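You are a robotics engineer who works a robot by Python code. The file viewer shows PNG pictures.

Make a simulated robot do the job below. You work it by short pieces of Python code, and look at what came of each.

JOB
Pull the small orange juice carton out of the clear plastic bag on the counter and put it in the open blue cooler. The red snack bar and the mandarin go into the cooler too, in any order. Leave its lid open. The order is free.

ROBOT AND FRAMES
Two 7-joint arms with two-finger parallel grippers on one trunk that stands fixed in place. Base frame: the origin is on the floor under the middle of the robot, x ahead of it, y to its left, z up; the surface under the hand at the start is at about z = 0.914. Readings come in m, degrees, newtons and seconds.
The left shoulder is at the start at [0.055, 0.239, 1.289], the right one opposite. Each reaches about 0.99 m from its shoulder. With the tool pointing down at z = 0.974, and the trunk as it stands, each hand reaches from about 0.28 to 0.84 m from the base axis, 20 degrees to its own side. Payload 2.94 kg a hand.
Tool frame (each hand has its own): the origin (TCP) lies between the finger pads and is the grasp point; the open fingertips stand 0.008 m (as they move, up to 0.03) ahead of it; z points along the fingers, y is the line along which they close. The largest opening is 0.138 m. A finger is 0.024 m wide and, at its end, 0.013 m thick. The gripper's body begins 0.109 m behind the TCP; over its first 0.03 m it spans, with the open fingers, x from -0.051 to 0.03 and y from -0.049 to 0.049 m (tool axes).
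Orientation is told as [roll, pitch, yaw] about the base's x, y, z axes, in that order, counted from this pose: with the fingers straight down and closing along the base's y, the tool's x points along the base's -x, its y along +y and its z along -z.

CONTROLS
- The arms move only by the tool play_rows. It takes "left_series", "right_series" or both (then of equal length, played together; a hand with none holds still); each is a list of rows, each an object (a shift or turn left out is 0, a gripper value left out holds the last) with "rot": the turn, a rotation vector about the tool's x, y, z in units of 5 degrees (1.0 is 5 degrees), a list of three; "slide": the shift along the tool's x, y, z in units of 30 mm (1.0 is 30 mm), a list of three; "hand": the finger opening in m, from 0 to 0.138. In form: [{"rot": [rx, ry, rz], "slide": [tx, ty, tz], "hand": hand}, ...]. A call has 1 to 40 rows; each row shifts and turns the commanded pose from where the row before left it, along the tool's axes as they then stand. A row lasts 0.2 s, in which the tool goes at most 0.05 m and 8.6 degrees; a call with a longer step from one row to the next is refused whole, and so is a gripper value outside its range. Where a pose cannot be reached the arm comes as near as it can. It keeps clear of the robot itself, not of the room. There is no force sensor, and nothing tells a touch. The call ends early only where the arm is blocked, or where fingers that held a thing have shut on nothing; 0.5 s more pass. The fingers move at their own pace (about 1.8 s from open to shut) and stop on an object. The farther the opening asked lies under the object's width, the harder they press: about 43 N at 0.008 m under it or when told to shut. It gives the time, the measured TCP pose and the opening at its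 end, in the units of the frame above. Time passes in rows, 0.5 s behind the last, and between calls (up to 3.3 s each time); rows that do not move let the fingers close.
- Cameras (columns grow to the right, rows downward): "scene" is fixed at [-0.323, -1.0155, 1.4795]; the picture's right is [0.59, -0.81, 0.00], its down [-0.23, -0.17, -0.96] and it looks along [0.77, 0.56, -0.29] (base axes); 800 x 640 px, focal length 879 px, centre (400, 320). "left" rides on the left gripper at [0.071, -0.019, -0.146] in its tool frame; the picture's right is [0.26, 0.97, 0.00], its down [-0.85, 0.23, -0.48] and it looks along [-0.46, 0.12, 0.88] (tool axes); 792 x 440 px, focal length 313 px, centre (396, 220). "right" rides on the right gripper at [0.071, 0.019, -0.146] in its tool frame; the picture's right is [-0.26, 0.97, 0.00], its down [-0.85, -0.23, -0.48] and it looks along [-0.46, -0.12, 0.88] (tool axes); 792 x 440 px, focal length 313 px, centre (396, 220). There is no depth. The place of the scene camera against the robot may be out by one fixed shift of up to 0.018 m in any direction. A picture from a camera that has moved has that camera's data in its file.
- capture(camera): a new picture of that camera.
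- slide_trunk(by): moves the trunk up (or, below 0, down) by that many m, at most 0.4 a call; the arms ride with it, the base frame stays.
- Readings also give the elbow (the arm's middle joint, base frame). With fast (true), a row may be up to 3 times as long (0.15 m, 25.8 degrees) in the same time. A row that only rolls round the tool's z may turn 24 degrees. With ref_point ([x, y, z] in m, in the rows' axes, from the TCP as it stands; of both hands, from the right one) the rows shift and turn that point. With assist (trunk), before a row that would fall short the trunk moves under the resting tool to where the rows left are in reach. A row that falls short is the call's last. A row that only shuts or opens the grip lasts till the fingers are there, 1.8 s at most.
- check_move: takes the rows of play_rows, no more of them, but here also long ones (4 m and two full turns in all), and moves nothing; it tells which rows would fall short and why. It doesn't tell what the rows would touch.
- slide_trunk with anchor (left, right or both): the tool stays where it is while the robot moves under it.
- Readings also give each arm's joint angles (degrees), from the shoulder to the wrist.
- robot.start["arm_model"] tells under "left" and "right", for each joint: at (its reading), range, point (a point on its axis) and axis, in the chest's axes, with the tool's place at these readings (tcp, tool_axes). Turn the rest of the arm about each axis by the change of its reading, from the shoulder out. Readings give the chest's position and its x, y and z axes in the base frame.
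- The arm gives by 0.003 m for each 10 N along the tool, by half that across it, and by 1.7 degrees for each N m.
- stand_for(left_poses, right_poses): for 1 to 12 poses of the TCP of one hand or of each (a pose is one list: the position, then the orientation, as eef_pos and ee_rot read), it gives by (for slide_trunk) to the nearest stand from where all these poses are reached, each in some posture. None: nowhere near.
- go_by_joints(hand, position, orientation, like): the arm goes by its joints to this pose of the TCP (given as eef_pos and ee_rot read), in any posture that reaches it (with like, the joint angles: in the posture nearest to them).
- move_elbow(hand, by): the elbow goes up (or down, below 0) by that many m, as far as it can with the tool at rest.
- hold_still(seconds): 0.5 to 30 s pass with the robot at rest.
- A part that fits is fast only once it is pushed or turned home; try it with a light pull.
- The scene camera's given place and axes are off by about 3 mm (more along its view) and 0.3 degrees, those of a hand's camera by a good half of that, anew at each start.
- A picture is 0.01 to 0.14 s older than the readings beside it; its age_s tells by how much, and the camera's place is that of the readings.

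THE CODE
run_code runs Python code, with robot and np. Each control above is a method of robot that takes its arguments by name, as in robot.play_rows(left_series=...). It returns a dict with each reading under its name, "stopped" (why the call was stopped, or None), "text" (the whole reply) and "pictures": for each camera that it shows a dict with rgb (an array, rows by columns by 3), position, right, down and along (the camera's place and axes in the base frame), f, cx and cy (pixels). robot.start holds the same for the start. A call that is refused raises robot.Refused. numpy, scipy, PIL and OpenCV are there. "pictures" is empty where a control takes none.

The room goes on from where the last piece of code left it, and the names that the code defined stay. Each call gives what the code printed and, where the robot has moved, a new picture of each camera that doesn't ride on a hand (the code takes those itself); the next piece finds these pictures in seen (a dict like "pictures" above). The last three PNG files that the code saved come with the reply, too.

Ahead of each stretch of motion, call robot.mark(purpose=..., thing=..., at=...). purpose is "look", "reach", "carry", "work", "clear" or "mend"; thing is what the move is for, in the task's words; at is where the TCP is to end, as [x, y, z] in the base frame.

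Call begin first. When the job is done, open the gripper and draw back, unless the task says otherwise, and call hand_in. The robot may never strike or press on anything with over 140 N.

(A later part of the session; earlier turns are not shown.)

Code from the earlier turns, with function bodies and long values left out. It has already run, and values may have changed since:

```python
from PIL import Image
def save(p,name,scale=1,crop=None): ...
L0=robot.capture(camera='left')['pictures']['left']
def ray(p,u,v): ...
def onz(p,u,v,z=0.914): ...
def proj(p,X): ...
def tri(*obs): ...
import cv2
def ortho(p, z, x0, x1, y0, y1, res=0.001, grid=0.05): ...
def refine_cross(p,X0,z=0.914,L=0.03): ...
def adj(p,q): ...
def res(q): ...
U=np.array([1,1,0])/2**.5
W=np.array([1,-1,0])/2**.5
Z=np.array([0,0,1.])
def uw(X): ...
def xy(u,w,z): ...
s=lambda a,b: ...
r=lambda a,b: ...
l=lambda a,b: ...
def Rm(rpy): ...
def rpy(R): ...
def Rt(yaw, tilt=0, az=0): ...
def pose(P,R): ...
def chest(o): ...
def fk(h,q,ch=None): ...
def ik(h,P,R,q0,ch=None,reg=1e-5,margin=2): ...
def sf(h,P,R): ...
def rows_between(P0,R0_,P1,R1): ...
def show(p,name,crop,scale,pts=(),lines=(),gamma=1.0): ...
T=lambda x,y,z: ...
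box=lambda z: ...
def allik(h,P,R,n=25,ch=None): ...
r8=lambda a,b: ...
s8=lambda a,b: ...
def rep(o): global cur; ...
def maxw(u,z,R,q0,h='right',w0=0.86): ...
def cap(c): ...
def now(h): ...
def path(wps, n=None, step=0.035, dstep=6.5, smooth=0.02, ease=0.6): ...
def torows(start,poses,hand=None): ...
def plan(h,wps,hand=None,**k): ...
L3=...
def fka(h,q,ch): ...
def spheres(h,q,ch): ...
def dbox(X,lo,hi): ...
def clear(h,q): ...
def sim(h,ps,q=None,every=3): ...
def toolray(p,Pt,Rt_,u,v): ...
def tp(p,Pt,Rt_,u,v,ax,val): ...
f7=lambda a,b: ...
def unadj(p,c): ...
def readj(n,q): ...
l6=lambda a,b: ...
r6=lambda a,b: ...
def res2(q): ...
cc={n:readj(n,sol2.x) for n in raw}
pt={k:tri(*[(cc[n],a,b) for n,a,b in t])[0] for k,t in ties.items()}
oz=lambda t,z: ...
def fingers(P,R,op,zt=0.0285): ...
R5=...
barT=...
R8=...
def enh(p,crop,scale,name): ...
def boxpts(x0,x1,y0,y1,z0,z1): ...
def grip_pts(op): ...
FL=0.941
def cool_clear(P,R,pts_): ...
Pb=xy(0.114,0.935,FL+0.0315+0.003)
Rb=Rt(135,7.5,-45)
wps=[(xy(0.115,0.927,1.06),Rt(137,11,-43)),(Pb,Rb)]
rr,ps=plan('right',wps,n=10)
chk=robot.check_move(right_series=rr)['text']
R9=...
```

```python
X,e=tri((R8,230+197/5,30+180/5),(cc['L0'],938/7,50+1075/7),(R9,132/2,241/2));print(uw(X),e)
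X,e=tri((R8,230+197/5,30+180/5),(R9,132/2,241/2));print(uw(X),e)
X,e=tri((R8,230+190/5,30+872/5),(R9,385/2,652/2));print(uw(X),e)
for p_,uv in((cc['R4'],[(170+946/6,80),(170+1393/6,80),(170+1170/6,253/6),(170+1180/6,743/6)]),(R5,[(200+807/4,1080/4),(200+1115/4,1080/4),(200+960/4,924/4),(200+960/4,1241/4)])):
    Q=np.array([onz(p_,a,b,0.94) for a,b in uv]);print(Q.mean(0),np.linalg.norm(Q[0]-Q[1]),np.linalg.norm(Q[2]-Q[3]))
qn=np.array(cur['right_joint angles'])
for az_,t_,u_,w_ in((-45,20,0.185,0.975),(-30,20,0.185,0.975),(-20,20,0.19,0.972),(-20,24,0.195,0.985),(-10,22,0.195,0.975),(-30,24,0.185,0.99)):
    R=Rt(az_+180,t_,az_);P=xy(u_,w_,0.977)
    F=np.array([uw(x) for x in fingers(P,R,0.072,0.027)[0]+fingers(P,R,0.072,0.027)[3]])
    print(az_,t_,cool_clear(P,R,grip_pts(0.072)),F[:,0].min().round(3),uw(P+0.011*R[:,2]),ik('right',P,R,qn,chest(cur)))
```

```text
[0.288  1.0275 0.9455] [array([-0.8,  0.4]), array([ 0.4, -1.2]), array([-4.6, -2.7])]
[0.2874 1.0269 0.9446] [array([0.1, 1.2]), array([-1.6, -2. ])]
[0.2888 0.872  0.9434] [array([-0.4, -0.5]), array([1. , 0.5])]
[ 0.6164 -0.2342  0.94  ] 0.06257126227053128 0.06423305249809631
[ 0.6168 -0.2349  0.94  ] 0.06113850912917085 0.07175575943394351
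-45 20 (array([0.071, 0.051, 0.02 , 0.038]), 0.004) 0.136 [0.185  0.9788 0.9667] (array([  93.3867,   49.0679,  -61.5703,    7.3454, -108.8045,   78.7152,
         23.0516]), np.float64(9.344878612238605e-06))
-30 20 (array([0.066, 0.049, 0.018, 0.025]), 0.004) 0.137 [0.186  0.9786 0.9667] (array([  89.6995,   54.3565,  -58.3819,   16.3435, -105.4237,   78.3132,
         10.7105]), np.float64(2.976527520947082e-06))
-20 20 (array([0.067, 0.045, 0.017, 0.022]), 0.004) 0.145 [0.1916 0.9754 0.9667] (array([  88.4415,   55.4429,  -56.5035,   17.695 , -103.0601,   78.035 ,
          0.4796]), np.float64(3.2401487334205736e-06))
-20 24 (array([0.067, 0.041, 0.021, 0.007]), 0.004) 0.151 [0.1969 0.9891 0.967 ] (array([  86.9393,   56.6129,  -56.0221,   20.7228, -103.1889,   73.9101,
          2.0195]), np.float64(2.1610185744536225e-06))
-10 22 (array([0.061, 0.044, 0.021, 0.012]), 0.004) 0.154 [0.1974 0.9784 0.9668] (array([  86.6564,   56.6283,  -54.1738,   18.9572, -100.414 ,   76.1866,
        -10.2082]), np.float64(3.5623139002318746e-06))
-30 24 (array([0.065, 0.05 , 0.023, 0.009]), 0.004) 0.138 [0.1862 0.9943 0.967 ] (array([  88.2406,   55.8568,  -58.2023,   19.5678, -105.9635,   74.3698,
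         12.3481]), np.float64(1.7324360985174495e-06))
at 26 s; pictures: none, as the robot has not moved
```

```python
FL=0.943
def play(rr=None,lr=None):
    kw={}
    if rr is not None: kw['right_series']=rr
    if lr is not None: kw['left_series']=lr
    chk=robot.check_move(**kw)['text']
    if 'every row' not in chk: raise RuntimeError(chk)
    o=robot.play_rows(**kw)
    global cur;cur=o
    print('t',o['time'],'stopped',o['stopped'])
    for h in(['right'] if rr is not None else [])+(['left'] if lr is not None else []):
        print(h,uw(np.array(o[h+'_eef_pos'])),o[h+'_ee_rot'],o[h+'_opening'],o[h+'_joint angles'],uw(np.array(o[h+'_elbow'])),o['chest position'])
    if o['stopped']: raise RuntimeError(o['text'])
fl=lambda P:[float(v) for v in P]
Pout=xy(0.125,0.915,1.15);Rout=Rt(145,17,-35)
robot.mark(purpose='clear',thing='red snack bar',at=fl(Pout))
rr,ps=plan('right',[(xy(0.114,0.924,1.05),Rt(135,10,-45)),(Pout,Rout)],n=7)
play([{'hand':0.052}]+rr)
R10=cap('right');show(R10,'r0.png',(0,0,792,440),1.5,[],[],0.8)
Cm=np.array([0.615,-0.2335,0.938]);Rm_=Rt(180,20,0);Pm=Cm-0.011*Rm_[:,2]
robot.mark(purpose='reach',thing='mandarin',at=fl(Pm))
wps=[(xy(0.175,0.81,1.155),Rt(158,20,-22)),(xy(0.235,0.64,1.09),Rt(176,20,-4)),(Pm-0.075*Rm_[:,2],Rm_),(Pm,Rm_)]
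rr,ps=plan('right',wps,hand=0.088,step=0.036,smooth=0.015);sim('right',ps,every=0);print(len(rr))
play(rr)
R11=cap('right');L11=cap('left');show(R11,'r.png',(200,50,600,380),3,[Cm],[],0.8);show(L11,'l.png',(70,10,370,210),4,gamma=0.7)
```

```text
t 28.1 stopped None
right [0.1254 0.9164 1.1519] [0.1, 16.8, 145.0] 0.0521 [102.1, 66.7, -60.3, 31.2, -106.7, 99.3, 19.6] [-0.0835  0.5898  1.2661] [0.0431, 0.0003, 1.1294]
min clear {'cab': 0.04, 'wall': 0.096, 'toast': 0.08, 'counter': 0.171, 'cool': 0.186} err 0.0
16
t 31.8 stopped None
right [0.2675 0.5991 0.947 ] [0.3, 20.0, 179.9] 0.0878 [78.9, 70.5, -58.1, 104.5, -100.9, 83.8, 51.8] [-0.1336  0.6056  1.1681] [0.0446, 0.0012, 1.1309]
at 32 s; pictures: scene, r0.png, r.png, l.png
```

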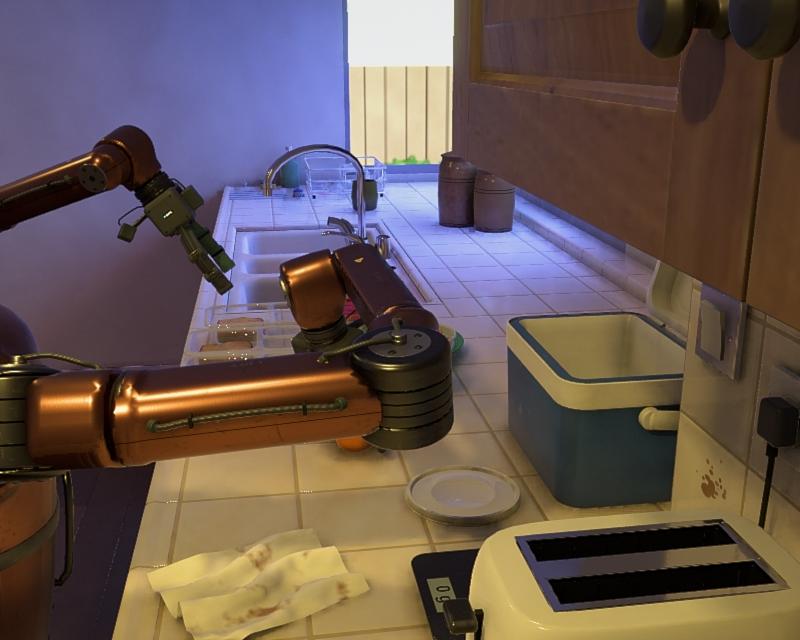

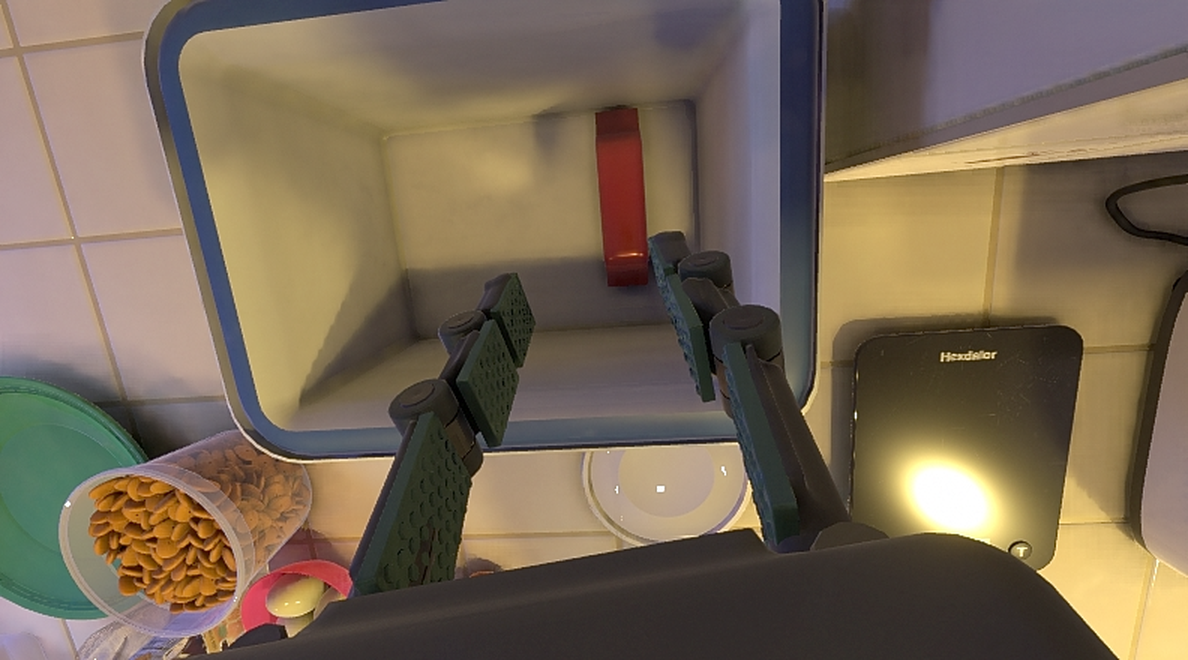

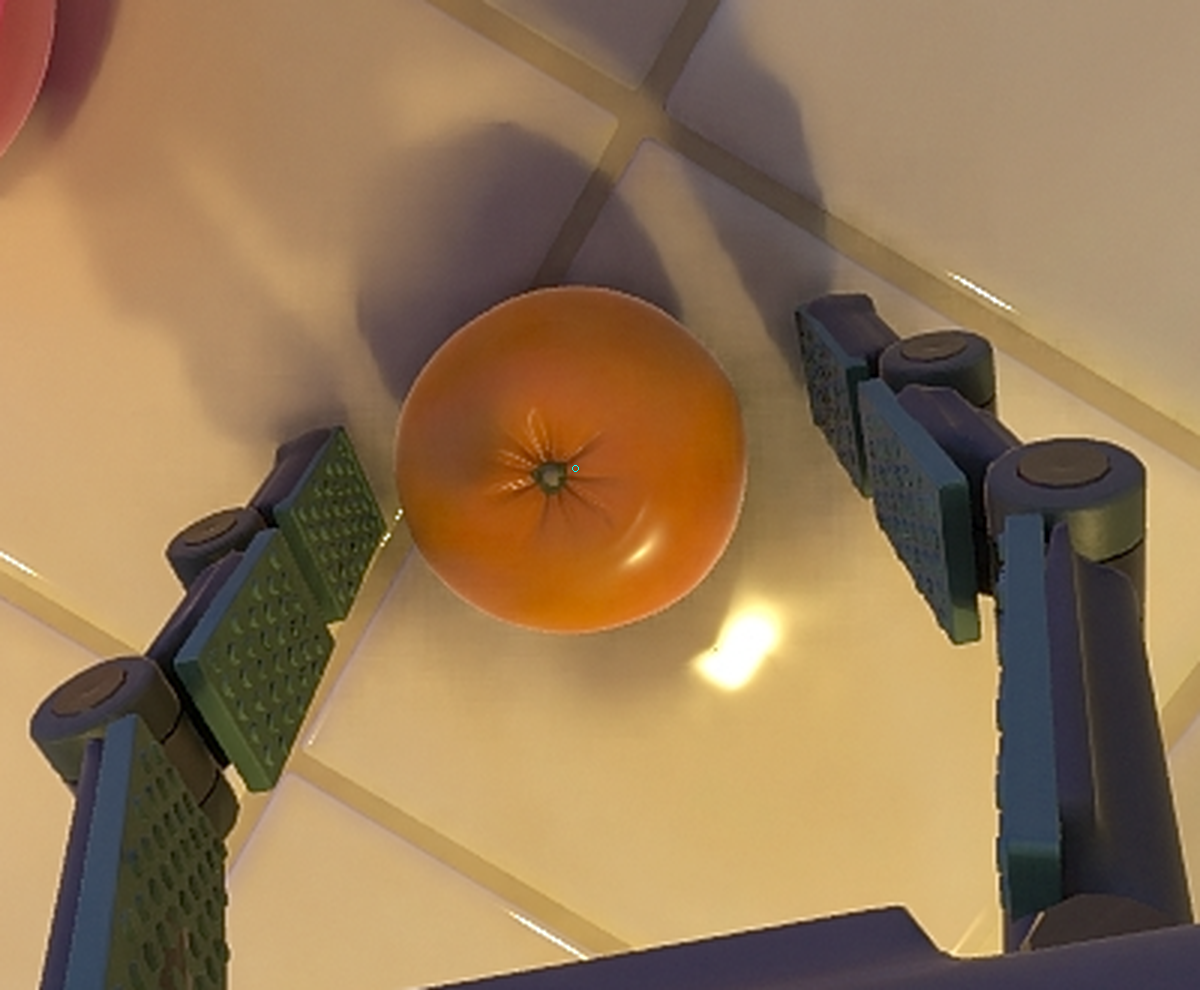

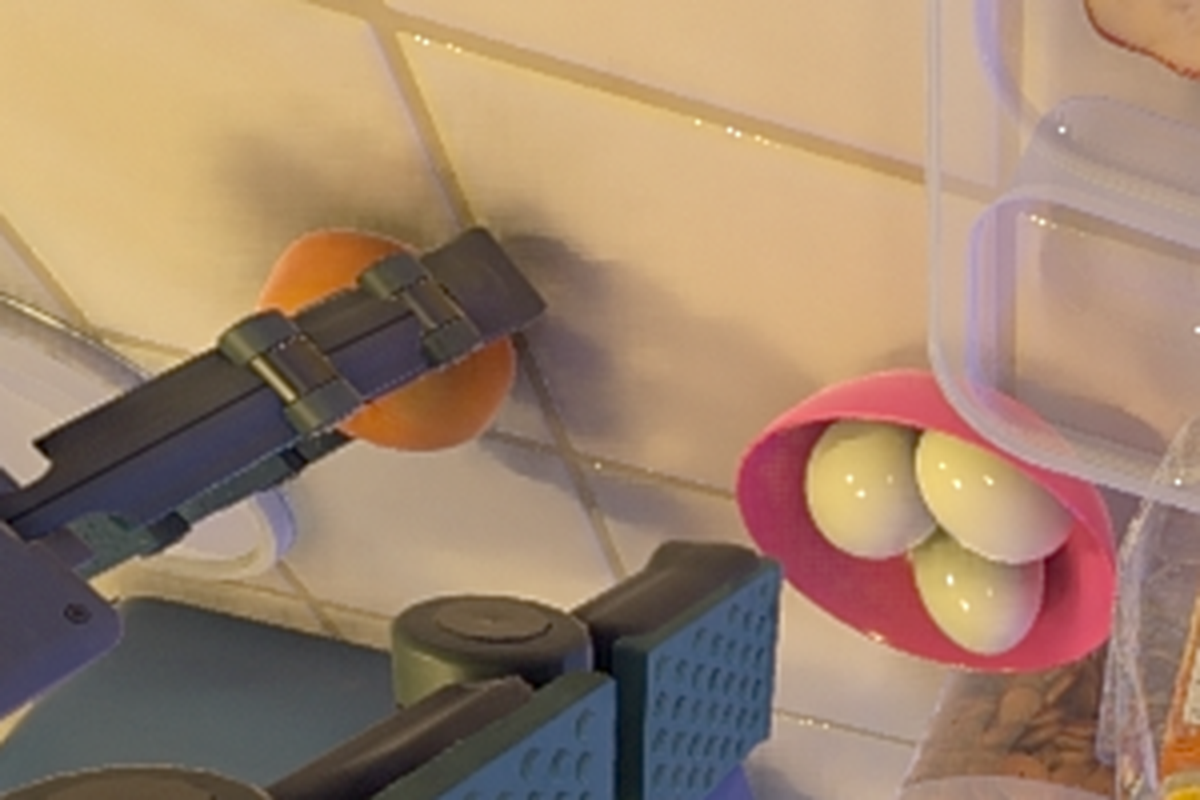

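```python
play([{'hand':0.0565}])
R12=cap('right');show(R12,'r.png',(200,50,600,380),3,[Cm],[],0.8)
```

```text
t 32.7 stopped None
right [0.2671 0.5993 0.9476] [0.0, 20.0, -180.0] 0.0592 [79.0, 70.4, -58.1, 104.5, -100.9, 83.9, 51.8] [-0.1336  0.6056  1.1681] [0.0445, 0.0013, 1.1309]
at 33 s; pictures: scene, r.png
```

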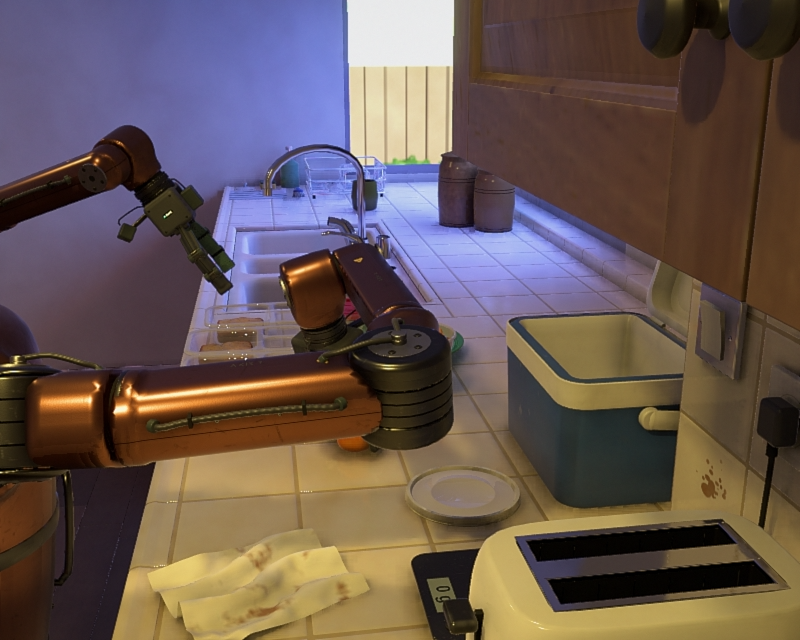

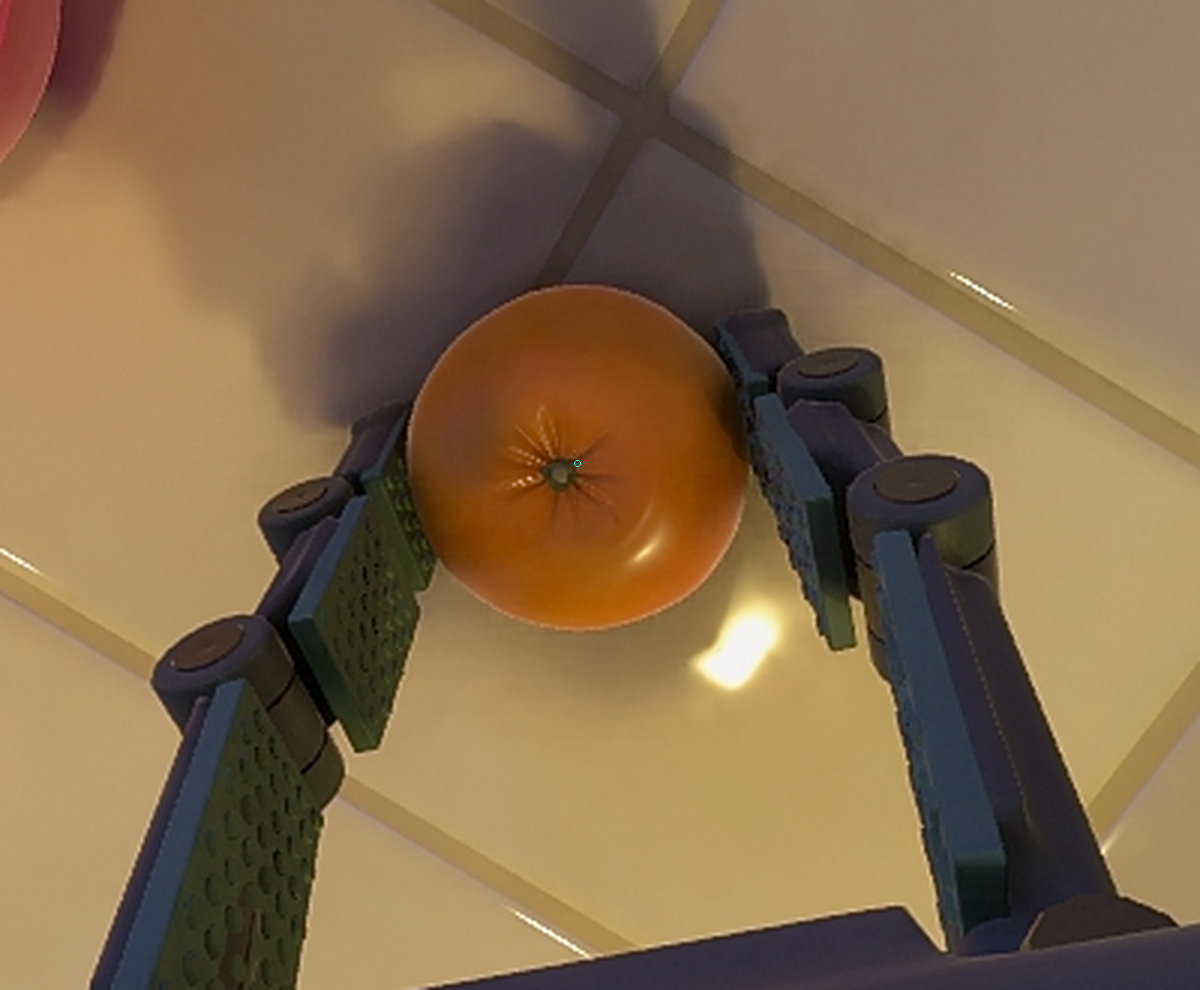

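```python
Pg,Rg=now('right')
mT=[Rg.T@(Cm+np.array([r_*np.cos(t),r_*np.sin(t),dz])-Pg) for r_,dz in((0.031,0),(0.02,-0.024)) for t in np.arange(0,6.28,0.5)]
Pb=xy(0.19,0.978,Pg[2]-0.914+FL+0.0015);Rb=Rt(158,20.5,-22)
robot.mark(purpose='carry',thing='mandarin',at=fl(Pb))
wps=[(xy(0.26,0.61,1.03),Rg),(xy(0.22,0.77,1.16),Rt(168,21,-12)),(xy(0.185,0.925,1.165),Rt(158,22,-22)),(xy(0.188,0.962,1.05),Rb),(Pb,Rb)]
rr,ps=plan('right',wps,step=0.03,smooth=0.02,ease=0.7);sim('right',ps,every=5);print(len(rr))
for P,R in ps[8:]:
    B=np.array([uw(P+R@b) for b in mT]);print(uw(P),B[:,2].min().round(3),cool_clear(P,R,grip_pts(0.06))[0],cool_clear(P,R,mT)[0])
play(rr)
R13=cap('right');S13=cap('scene')
show(R13,'r.png',(0,0,792,440),2,[],[],0.8);show(S13,'s.png',(480,200,720,520),3,gamma=0.7)
```

```text
0 [0.2664 0.6005 0.9563] [  79.   71.  -58.  104. -100.   84.   51.] 0.0 [-0.1353  0.6066  1.1712] 0.147
5 [0.2478 0.6587 1.0696] [ 87.  75. -54.  93. -93.  93.  42.] 0.0 [-0.1449  0.6001  1.2153] 0.101
10 [0.2196 0.7723 1.1555] [ 96.  73. -55.  69. -97.  99.  29.] 0.0 [-0.128   0.5943  1.2472] 0.054
15 [0.1884 0.9114 1.1612] [ 102.   64.  -58.   34. -105.   94.   11.] 0.0 [-0.0655  0.5883  1.262 ] 0.06
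20 [0.1884 0.9649 1.0359] [  93.   58.  -58.   20. -104.   82.    4.] 0.0 [-0.0308  0.5954  1.2076] 0.128
23 [0.19   0.978  0.9781] [  89.   54.  -57.   15. -104.   77.    1.] 0.0 [-0.0169  0.5956  1.1805] 0.156
min clear {'cab': 0.052, 'wall': 0.09, 'toast': 0.081, 'counter': 0.173, 'cool': 0.069} err 0.0
24
[0.231  0.7258 1.1241] 1.09 [ 0.131  0.025 -0.158  0.272] [ 0.158  0.044 -0.149  0.285]
[0.2254 0.7483 1.1419] 1.108 [0.13  0.038 0.014 0.251] [0.155 0.057 0.012 0.265]
[0.2196 0.7723 1.1555] 1.122 [0.129 0.051 0.028 0.23 ] [0.154 0.067 0.026 0.243]
[0.2134 0.7994 1.1606] 1.127 [0.126 0.059 0.033 0.205] [0.15  0.075 0.031 0.218]
[0.2069 0.8279 1.1619] 1.128 [0.121 0.065 0.034 0.178] [0.144 0.081 0.032 0.191]
[0.2005 0.8565 1.1628] 1.129 [0.115 0.07  0.035 0.152] [0.139 0.088 0.033 0.164]
[0.194  0.8851 1.1636] 1.129 [0.11  0.076 0.037 0.126] [0.133 0.094 0.036 0.138]
[0.1884 0.9114 1.1612] 1.127 [0.104 0.079 0.049 0.101] [0.127 0.099 0.049 0.113]
[0.1859 0.9291 1.146 ] 1.112 [0.094 0.074 0.058 0.08 ] [0.119 0.095 0.058 0.09 ]
[0.1862 0.9394 1.12  ] 1.086 [0.084 0.068 0.049 0.065] [0.113 0.086 0.057 0.072]
[0.1869 0.9484 1.0922] 1.058 [0.08  0.06  0.048 0.054] [0.112 0.084 0.063 0.06 ]
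[0.1876 0.9572 1.0642] 1.03 [0.077 0.058 0.047 0.044] [0.111 0.082 0.071 0.05 ]
[0.1884 0.9649 1.0359] 1.002 [0.075 0.055 0.037 0.035] [0.111 0.079 0.077 0.041]
[0.1892 0.9715 1.0073] 0.974 [0.072 0.053 0.025 0.027] [0.11  0.077 0.082 0.033]
[0.1898 0.9761 0.9867] 0.953 [0.069 0.051 0.022 0.021] [0.109 0.075 0.086 0.027]
[0.19   0.978  0.9781] 0.944 [0.068 0.051 0.021 0.019] [0.109 0.075 0.087 0.025]
t 38.8 stopped None
right [0.1921 0.9761 0.9776] [0.2, 20.6, 158.2] 0.0592 [88.9, 54.8, -56.7, 16.8, -104.0, 77.4, 2.2] [-0.0241  0.5923  1.1786] [0.0448, 0.001, 1.1308]
at 39 s; pictures: scene, r.png, s.png
```

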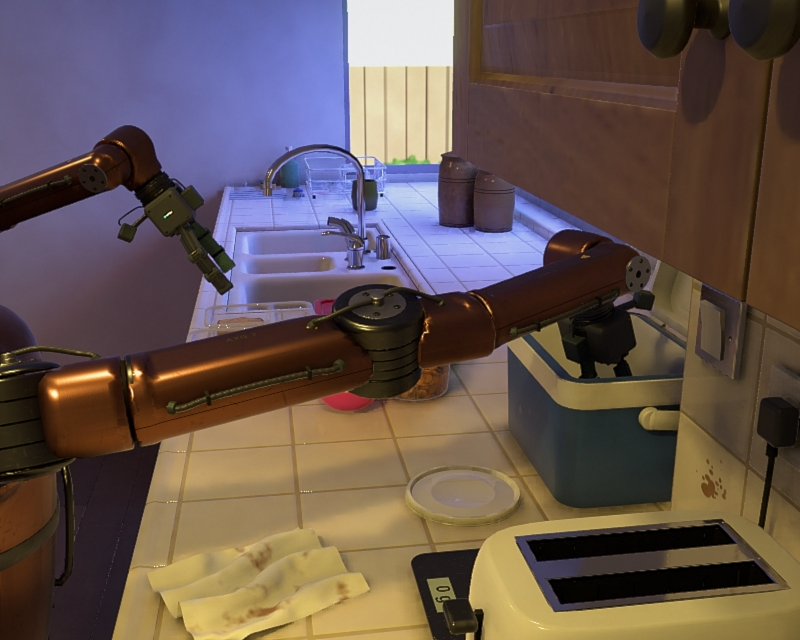

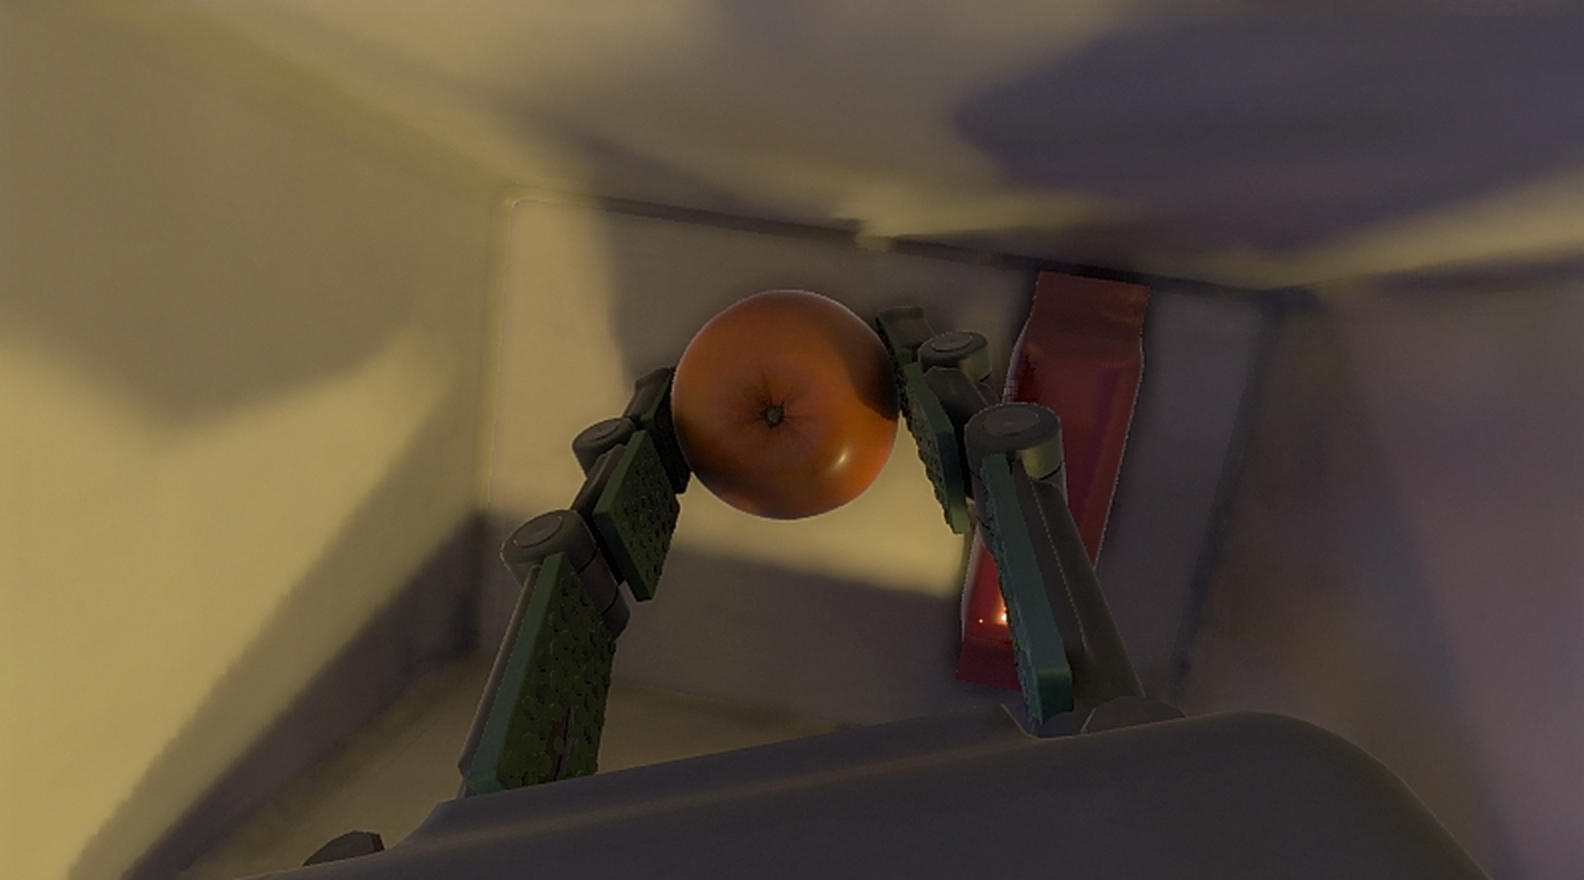

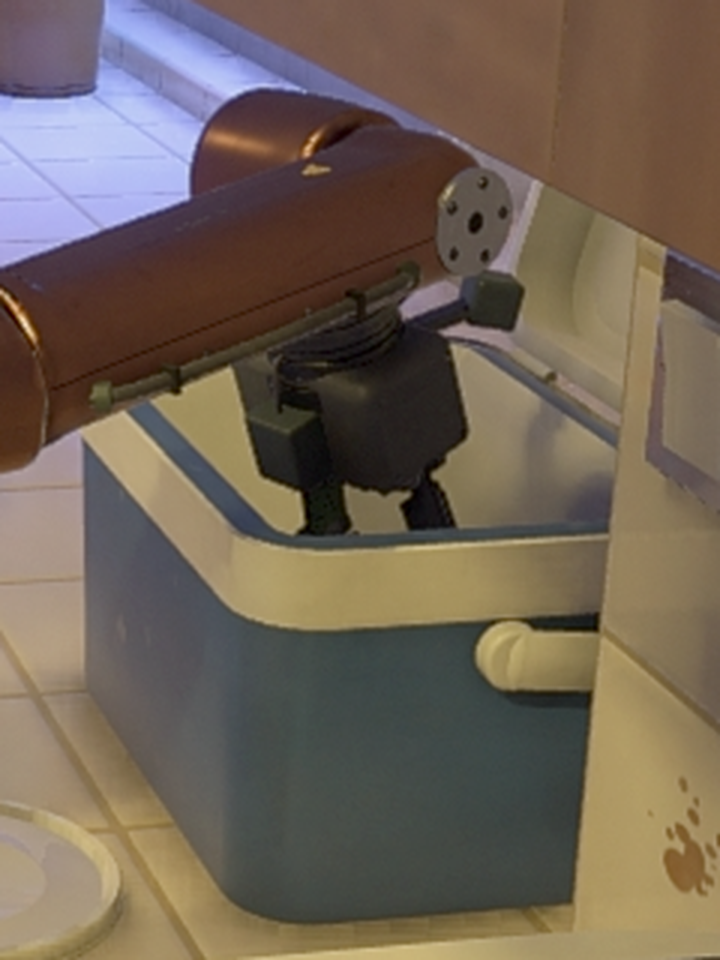

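```python
L13=cap('left')
show(L13,'l.png',(315,100,445,260),7,[pt['cap']],gamma=0.8);show(L3,'l3.png',(315,100,445,260),7,[pt['cap']],gamma=0.8);show(R8,'r.png',(0,350,160,440),8,[pt['cap']],gamma=0.8)
for z in(1.02,1.06,1.1,1.14,1.18):
    q=np.array([95,25,-60,25,-90,80,-25.])
    for t_ in np.arange(6,40,1.):
        q1,e=ik('right',xy(0.538,0.6,z),Rt(-135,t_,45),q,chest(cur),margin=6)
        if e<0.0005: print(z,t_,np.round(q1));break
```

```text
1.02 8.0 [ 105.   16.  -36.    8. -122.   95.  -32.]
1.06 10.0 [ 108.   17.  -33.    8. -122.   96.  -32.]
1.1 12.0 [ 110.   16.    1.    8. -156.   99.  -34.]
1.14 15.0 [ 112.   18.    5.    8. -158.  100.  -34.]
1.18 19.0 [ 114.   20.  -12.    8. -138.   99.  -33.]
at 39 s; pictures: l.png, l3.png, r.png
```

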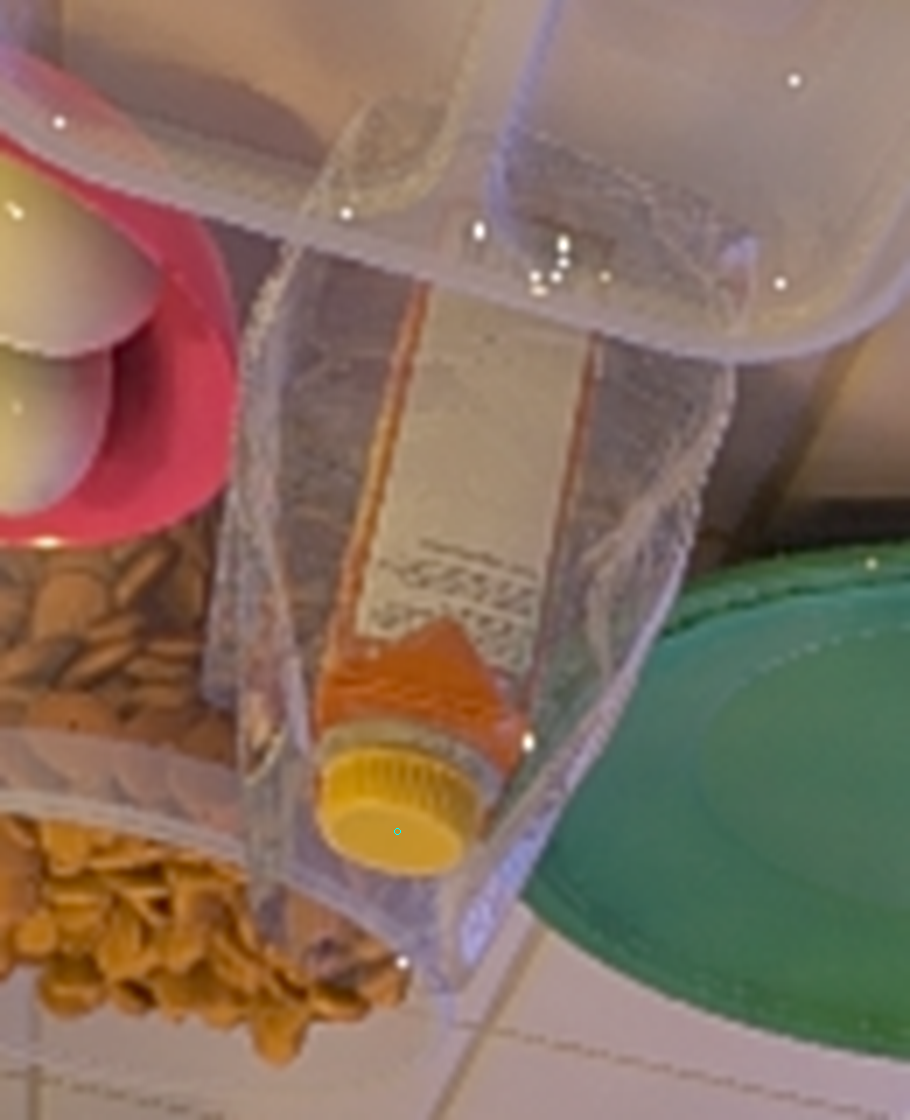

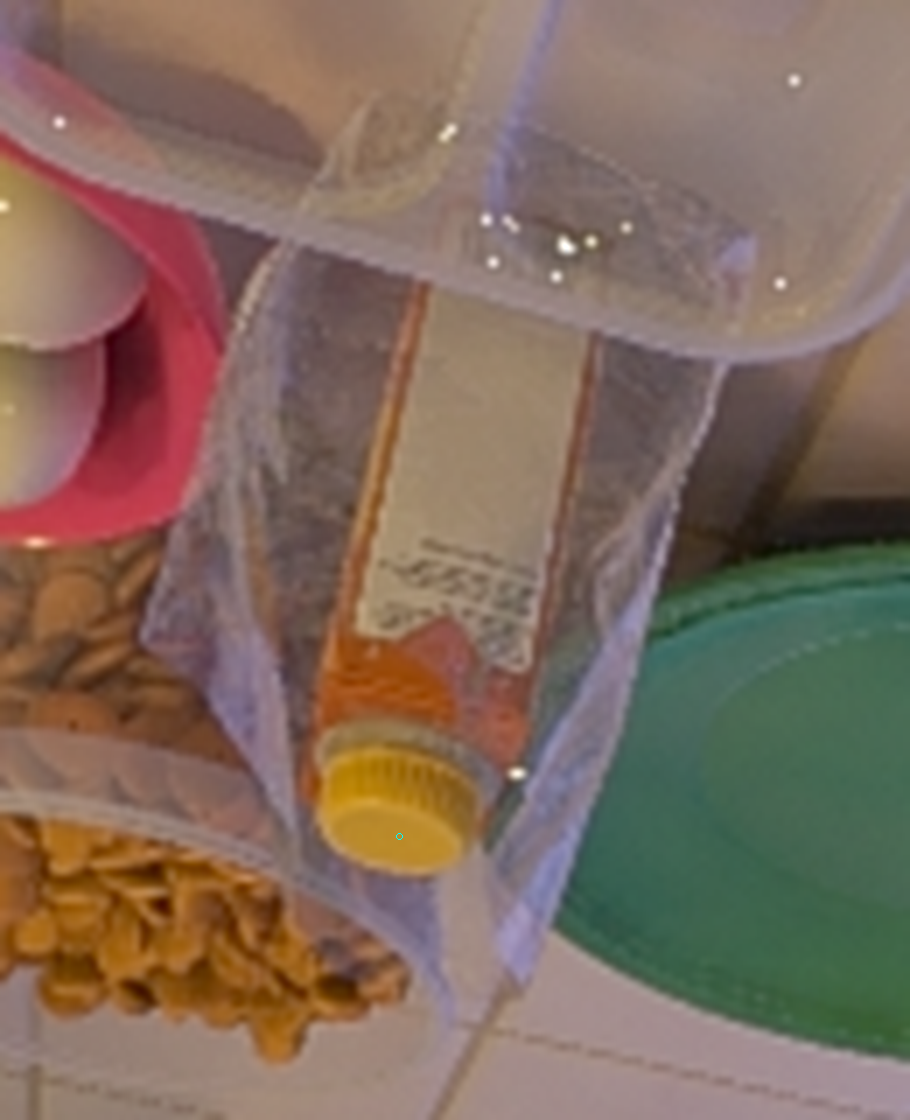

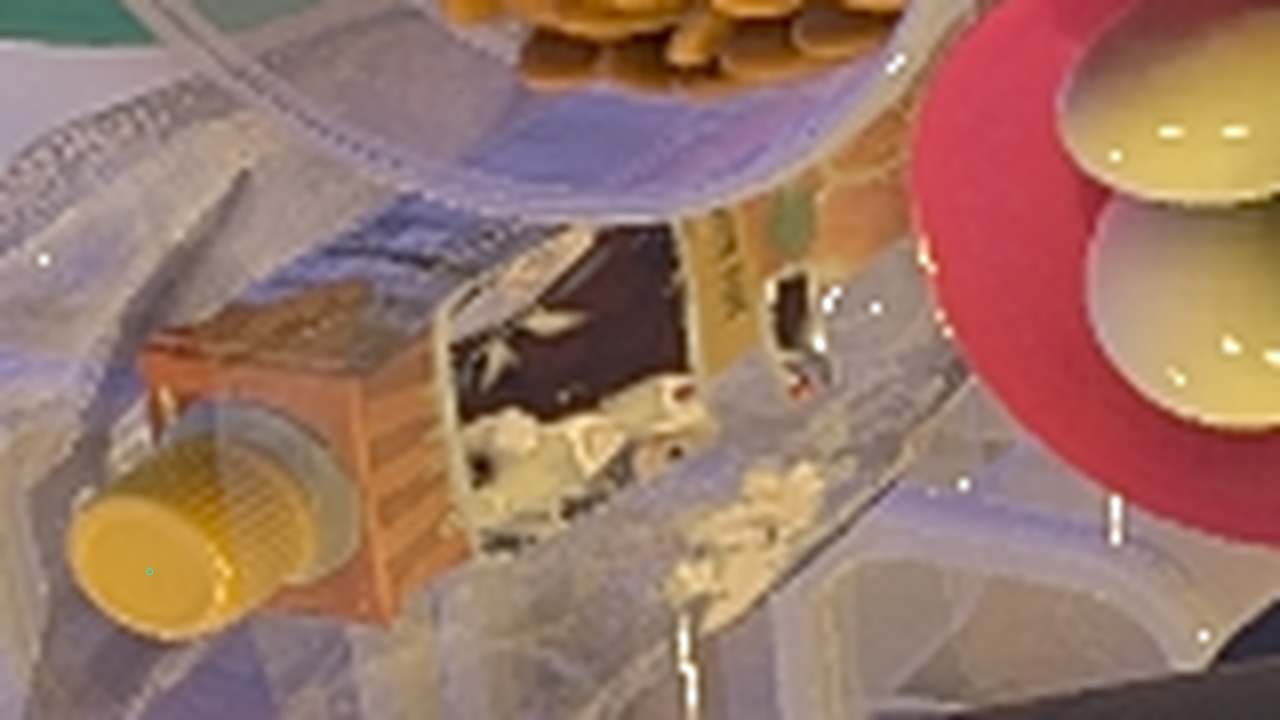

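```python
Pout=xy(0.195,0.915,1.15);Rout=Rt(162,21,-18)
robot.mark(purpose='clear',thing='mandarin',at=fl(Pout))
rr,ps=plan('right',[(xy(0.187,0.957,1.05),Rb),(Pout,Rout)],n=7)
play([{'hand':0.076}]+rr)
R14=cap('right');show(R14,'r0.png',(0,0,792,440),1.5,[],[],0.8)
Rk=Rt(-135,17,45);Ppre=xy(0.522,0.600,1.10)
robot.mark(purpose='reach',thing='orange juice carton',at=fl(xy(0.538,0.6,1.02)))
rr,ps=plan('right',[(xy(0.38,0.76,1.155),Rt(195,20,15)),(xy(0.5,0.62,1.125),Rt(222,18,42)),(Ppre,Rk)],hand=0.06,step=0.04);sim('right',ps,every=4)
play(rr)
R15=cap('right');L15=cap('left')
c=proj(R15,pt['cap']).astype(int);print(c)
show(R15,'r.png',(c[0]-130,c[1]-90,c[0]+130,c[1]+110),6,[pt['cap']],gamma=0.85);show(L15,'l.png',(280,100,460,330),5,gamma=0.8)
```

```text
t 41.5 stopped None
right [0.1906 0.9148 1.1517] [0.1, 20.9, 162.0] 0.0765 [101.7, 62.6, -58.5, 30.1, -104.5, 93.5, 6.5] [-0.0564  0.5876  1.258 ] [0.0448, 0.001, 1.1308]
0 [0.2024 0.9051 1.1519] [ 101.   63.  -58.   33. -104.   94.    7.] 0.0 [-0.0584  0.5892  1.2575] 0.07
4 [0.3135 0.8143 1.1538] [101.  57. -56.  41. -99.  95.   2.] 0.0 [-0.0191  0.5832  1.2522] 0.089
8 [0.4229 0.7099 1.1443] [103.  46. -55.  40. -96.  95.  -7.] 0.0 [0.049  0.5604 1.2469] 0.134
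12 [0.5133 0.6081 1.1093] [104.  33. -55.  34. -94.  94. -19.] 0.0 [0.1232 0.5176 1.2341] 0.21
13 [0.522 0.6   1.1  ] [104.  31. -55.  33. -94.  93. -20.] 0.0 [0.1313 0.5118 1.2306] 0.221
min clear {'cab': 0.07, 'wall': 0.128, 'toast': 0.168, 'counter': 0.197, 'cool': 0.206} err 0.0
t 44.8 stopped None
right [0.524  0.6022 1.0986] [0.0, 17.1, -135.4] 0.0603 [105.1, 30.2, -56.9, 30.3, -93.5, 92.7, -21.3] [0.1323 0.5055 1.2329] [0.0447, 0.0012, 1.1309]
[389 172]
at 45 s; pictures: scene, r0.png, r.png, l.png
```

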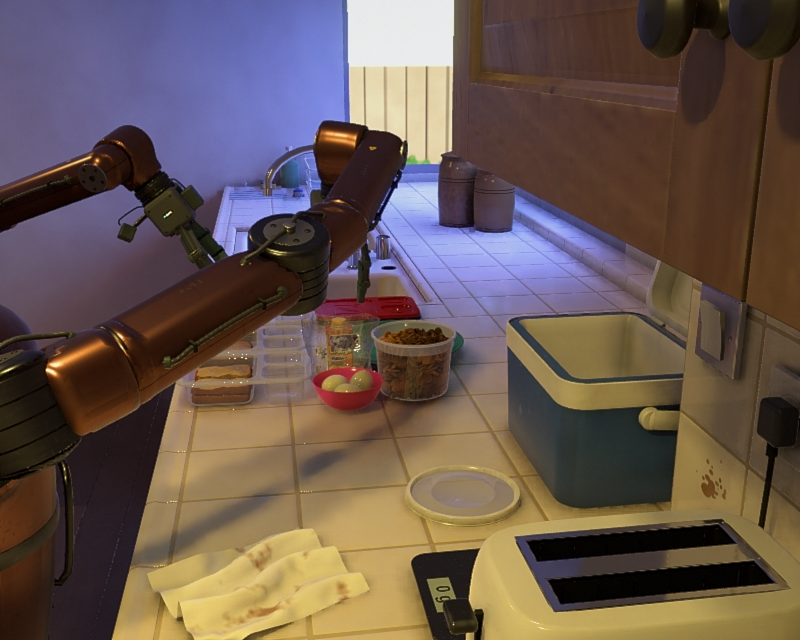

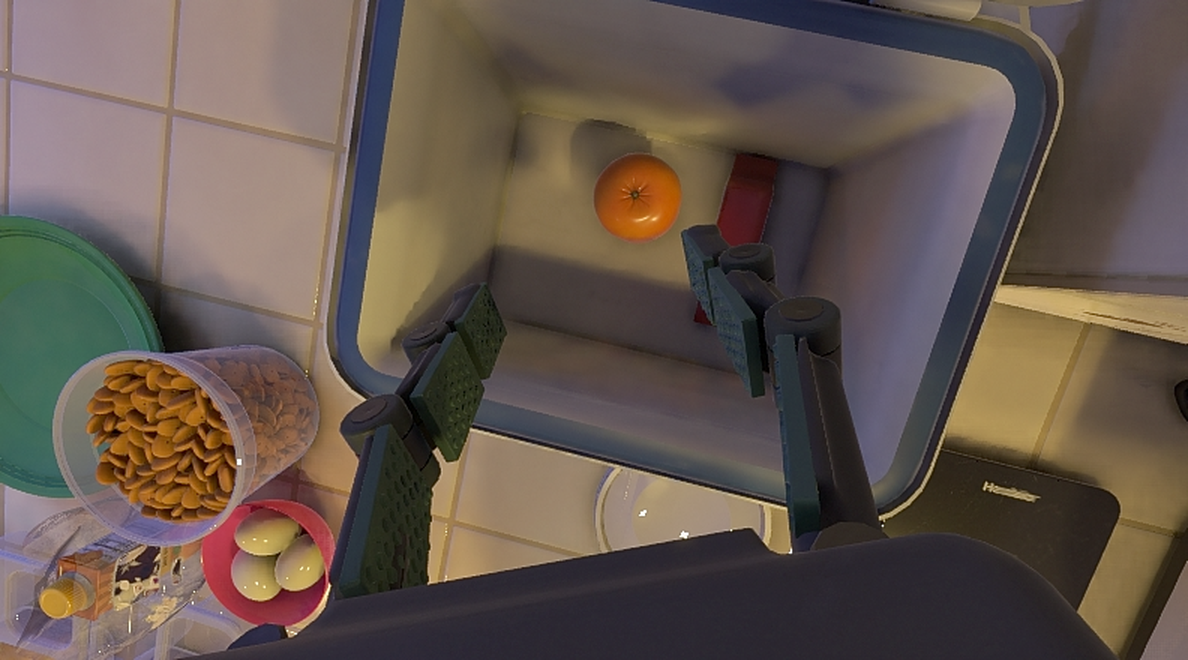

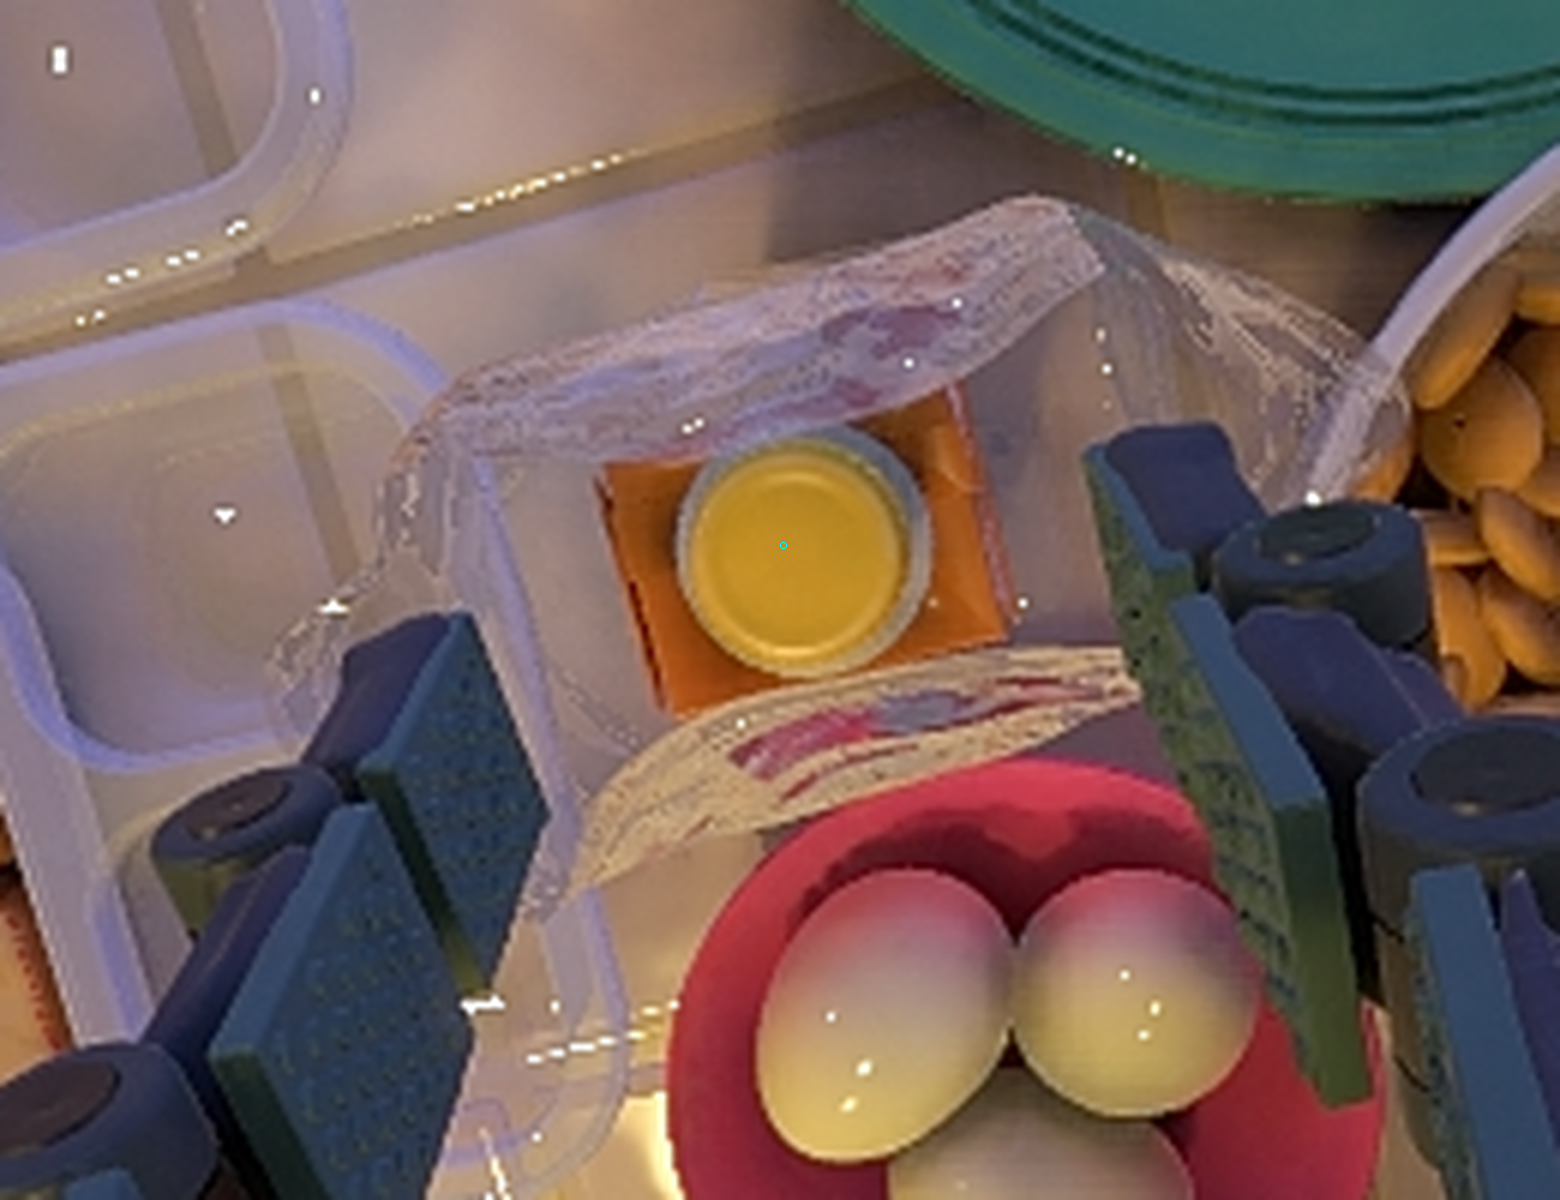

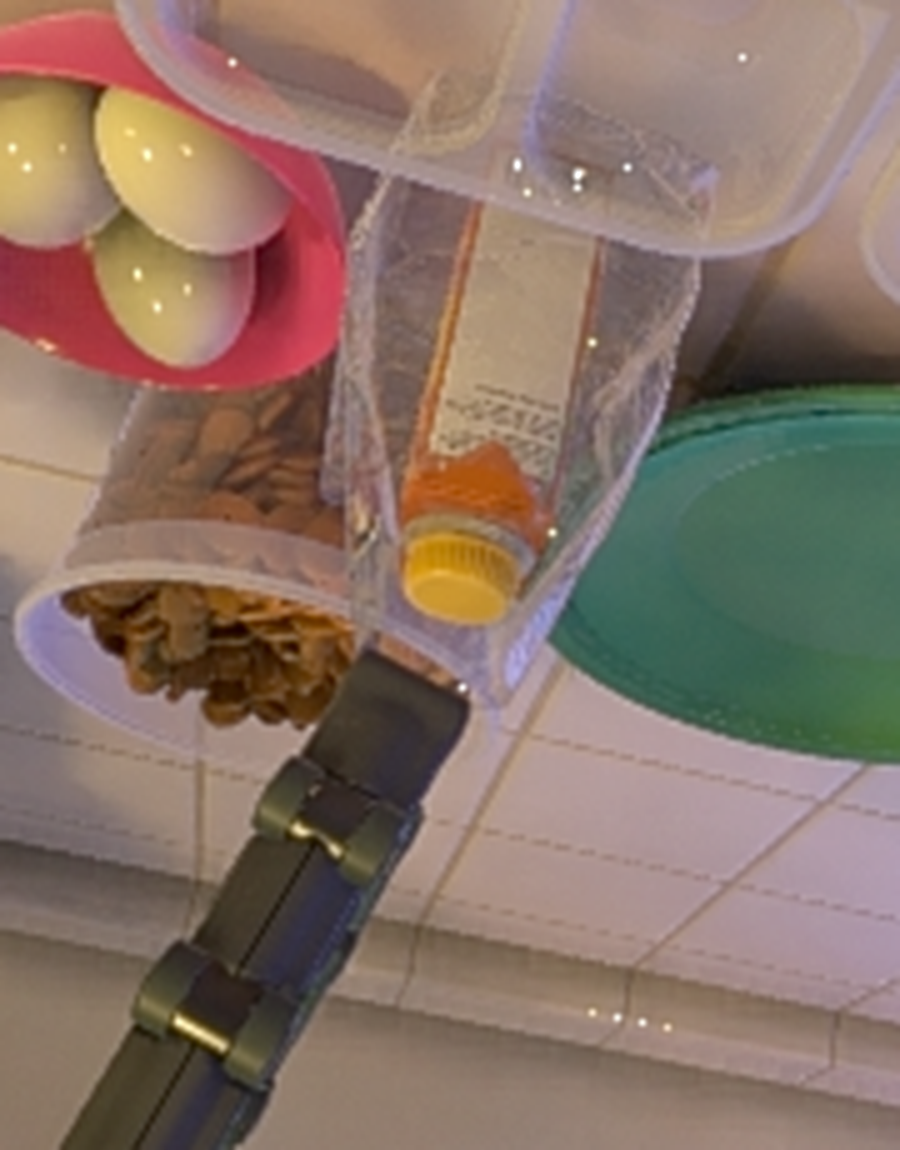

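```python
def ortho_uw(p,z,u0,u1,w0,w1,res=0.00016,grid=0.01,lines=()):
    us=np.arange(u1,u0,-res);ws=np.arange(w0,w1,res);A_,B2=np.meshgrid(us,ws,indexing='ij')
    P=A_[...,None]*U+B2[...,None]*W+Z*z-p['position'];zz=P@p['along']
    u=p['cx']+p['f']*(P@p['right'])/zz-0.5;v=p['cy']+p['f']*(P@p['down'])/zz-0.5
    im=cv2.remap(p['rgb'],u.astype('f4'),v.astype('f4'),cv2.INTER_CUBIC).copy()
    for a in np.arange(np.ceil(u0/grid)*grid,u1,grid):
        for b in np.arange(np.ceil(w0/grid)*grid,w1,grid):
            cv2.drawMarker(im,(int(round((b-w0)/res)),int(round((u1-a)/res))),(0,255,255),cv2.MARKER_CROSS,5,1)
        cv2.putText(im,'%.2f'%a,(2,int((u1-a)/res)),0,0.45,(0,255,255),1)
    for b in np.arange(np.ceil(w0/grid)*grid,w1,grid): cv2.putText(im,'%.2f'%b,(int((b-w0)/res)-15,12),0,0.45,(0,255,255),1)
    for ln in lines: cv2.polylines(im,[np.array([[(X@W-w0)/res,(u1-X@U)/res] for X in ln]).astype('i4')],False,(0,255,0))
    return im
r15=lambda a,b:(R15,259+a/6,82+b/6)
for n,o in dict(cap=(r15(793,555),(L15,280+457/5,100+594/5),(R8,150/8,350+570/8)),nr=(r15(1005,637),(R8,362/8,350+383/8)),nl=(r15(672,718),(R8,388/8,350+625/8)),fr=(r15(945,385),(R8,143/8,350+352/8))).items():
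    X,e=tri(*o);print(n,uw(X),e)
Image.fromarray(ortho_uw(R15,1.032,0.48,0.60,0.51,0.70)).save('o1.png')
Image.fromarray(ortho_uw(R15,1.018,0.50,0.58,0.55,0.65,0.0001)).save('o2.png')
S15=cap('scene');show(S15,'s.png',(290,280,400,390),10,[xy(0.54,w,z) for w in(0.54,0.6,0.66) for z in(1.0,1.032)],gamma=0.8)
```

```text
cap [0.541  0.6009 1.0342] [array([-0.3, -0.6]), array([-0.3,  0.1]), array([ 0.3, -0.1])]
nr [0.5232 0.6227 1.0196] [array([-0.1,  0.1]), array([-0., -0.])]
nl [0.5241 0.5793 1.0206] [array([ 0.4, -0.5]), array([0.2, 0.4])]
fr [0.5556 0.6235 1.0211] [array([ 0.5, -0.7]), array([0.4, 0.4])]
at 45 s; pictures: o1.png, o2.png, s.png
```

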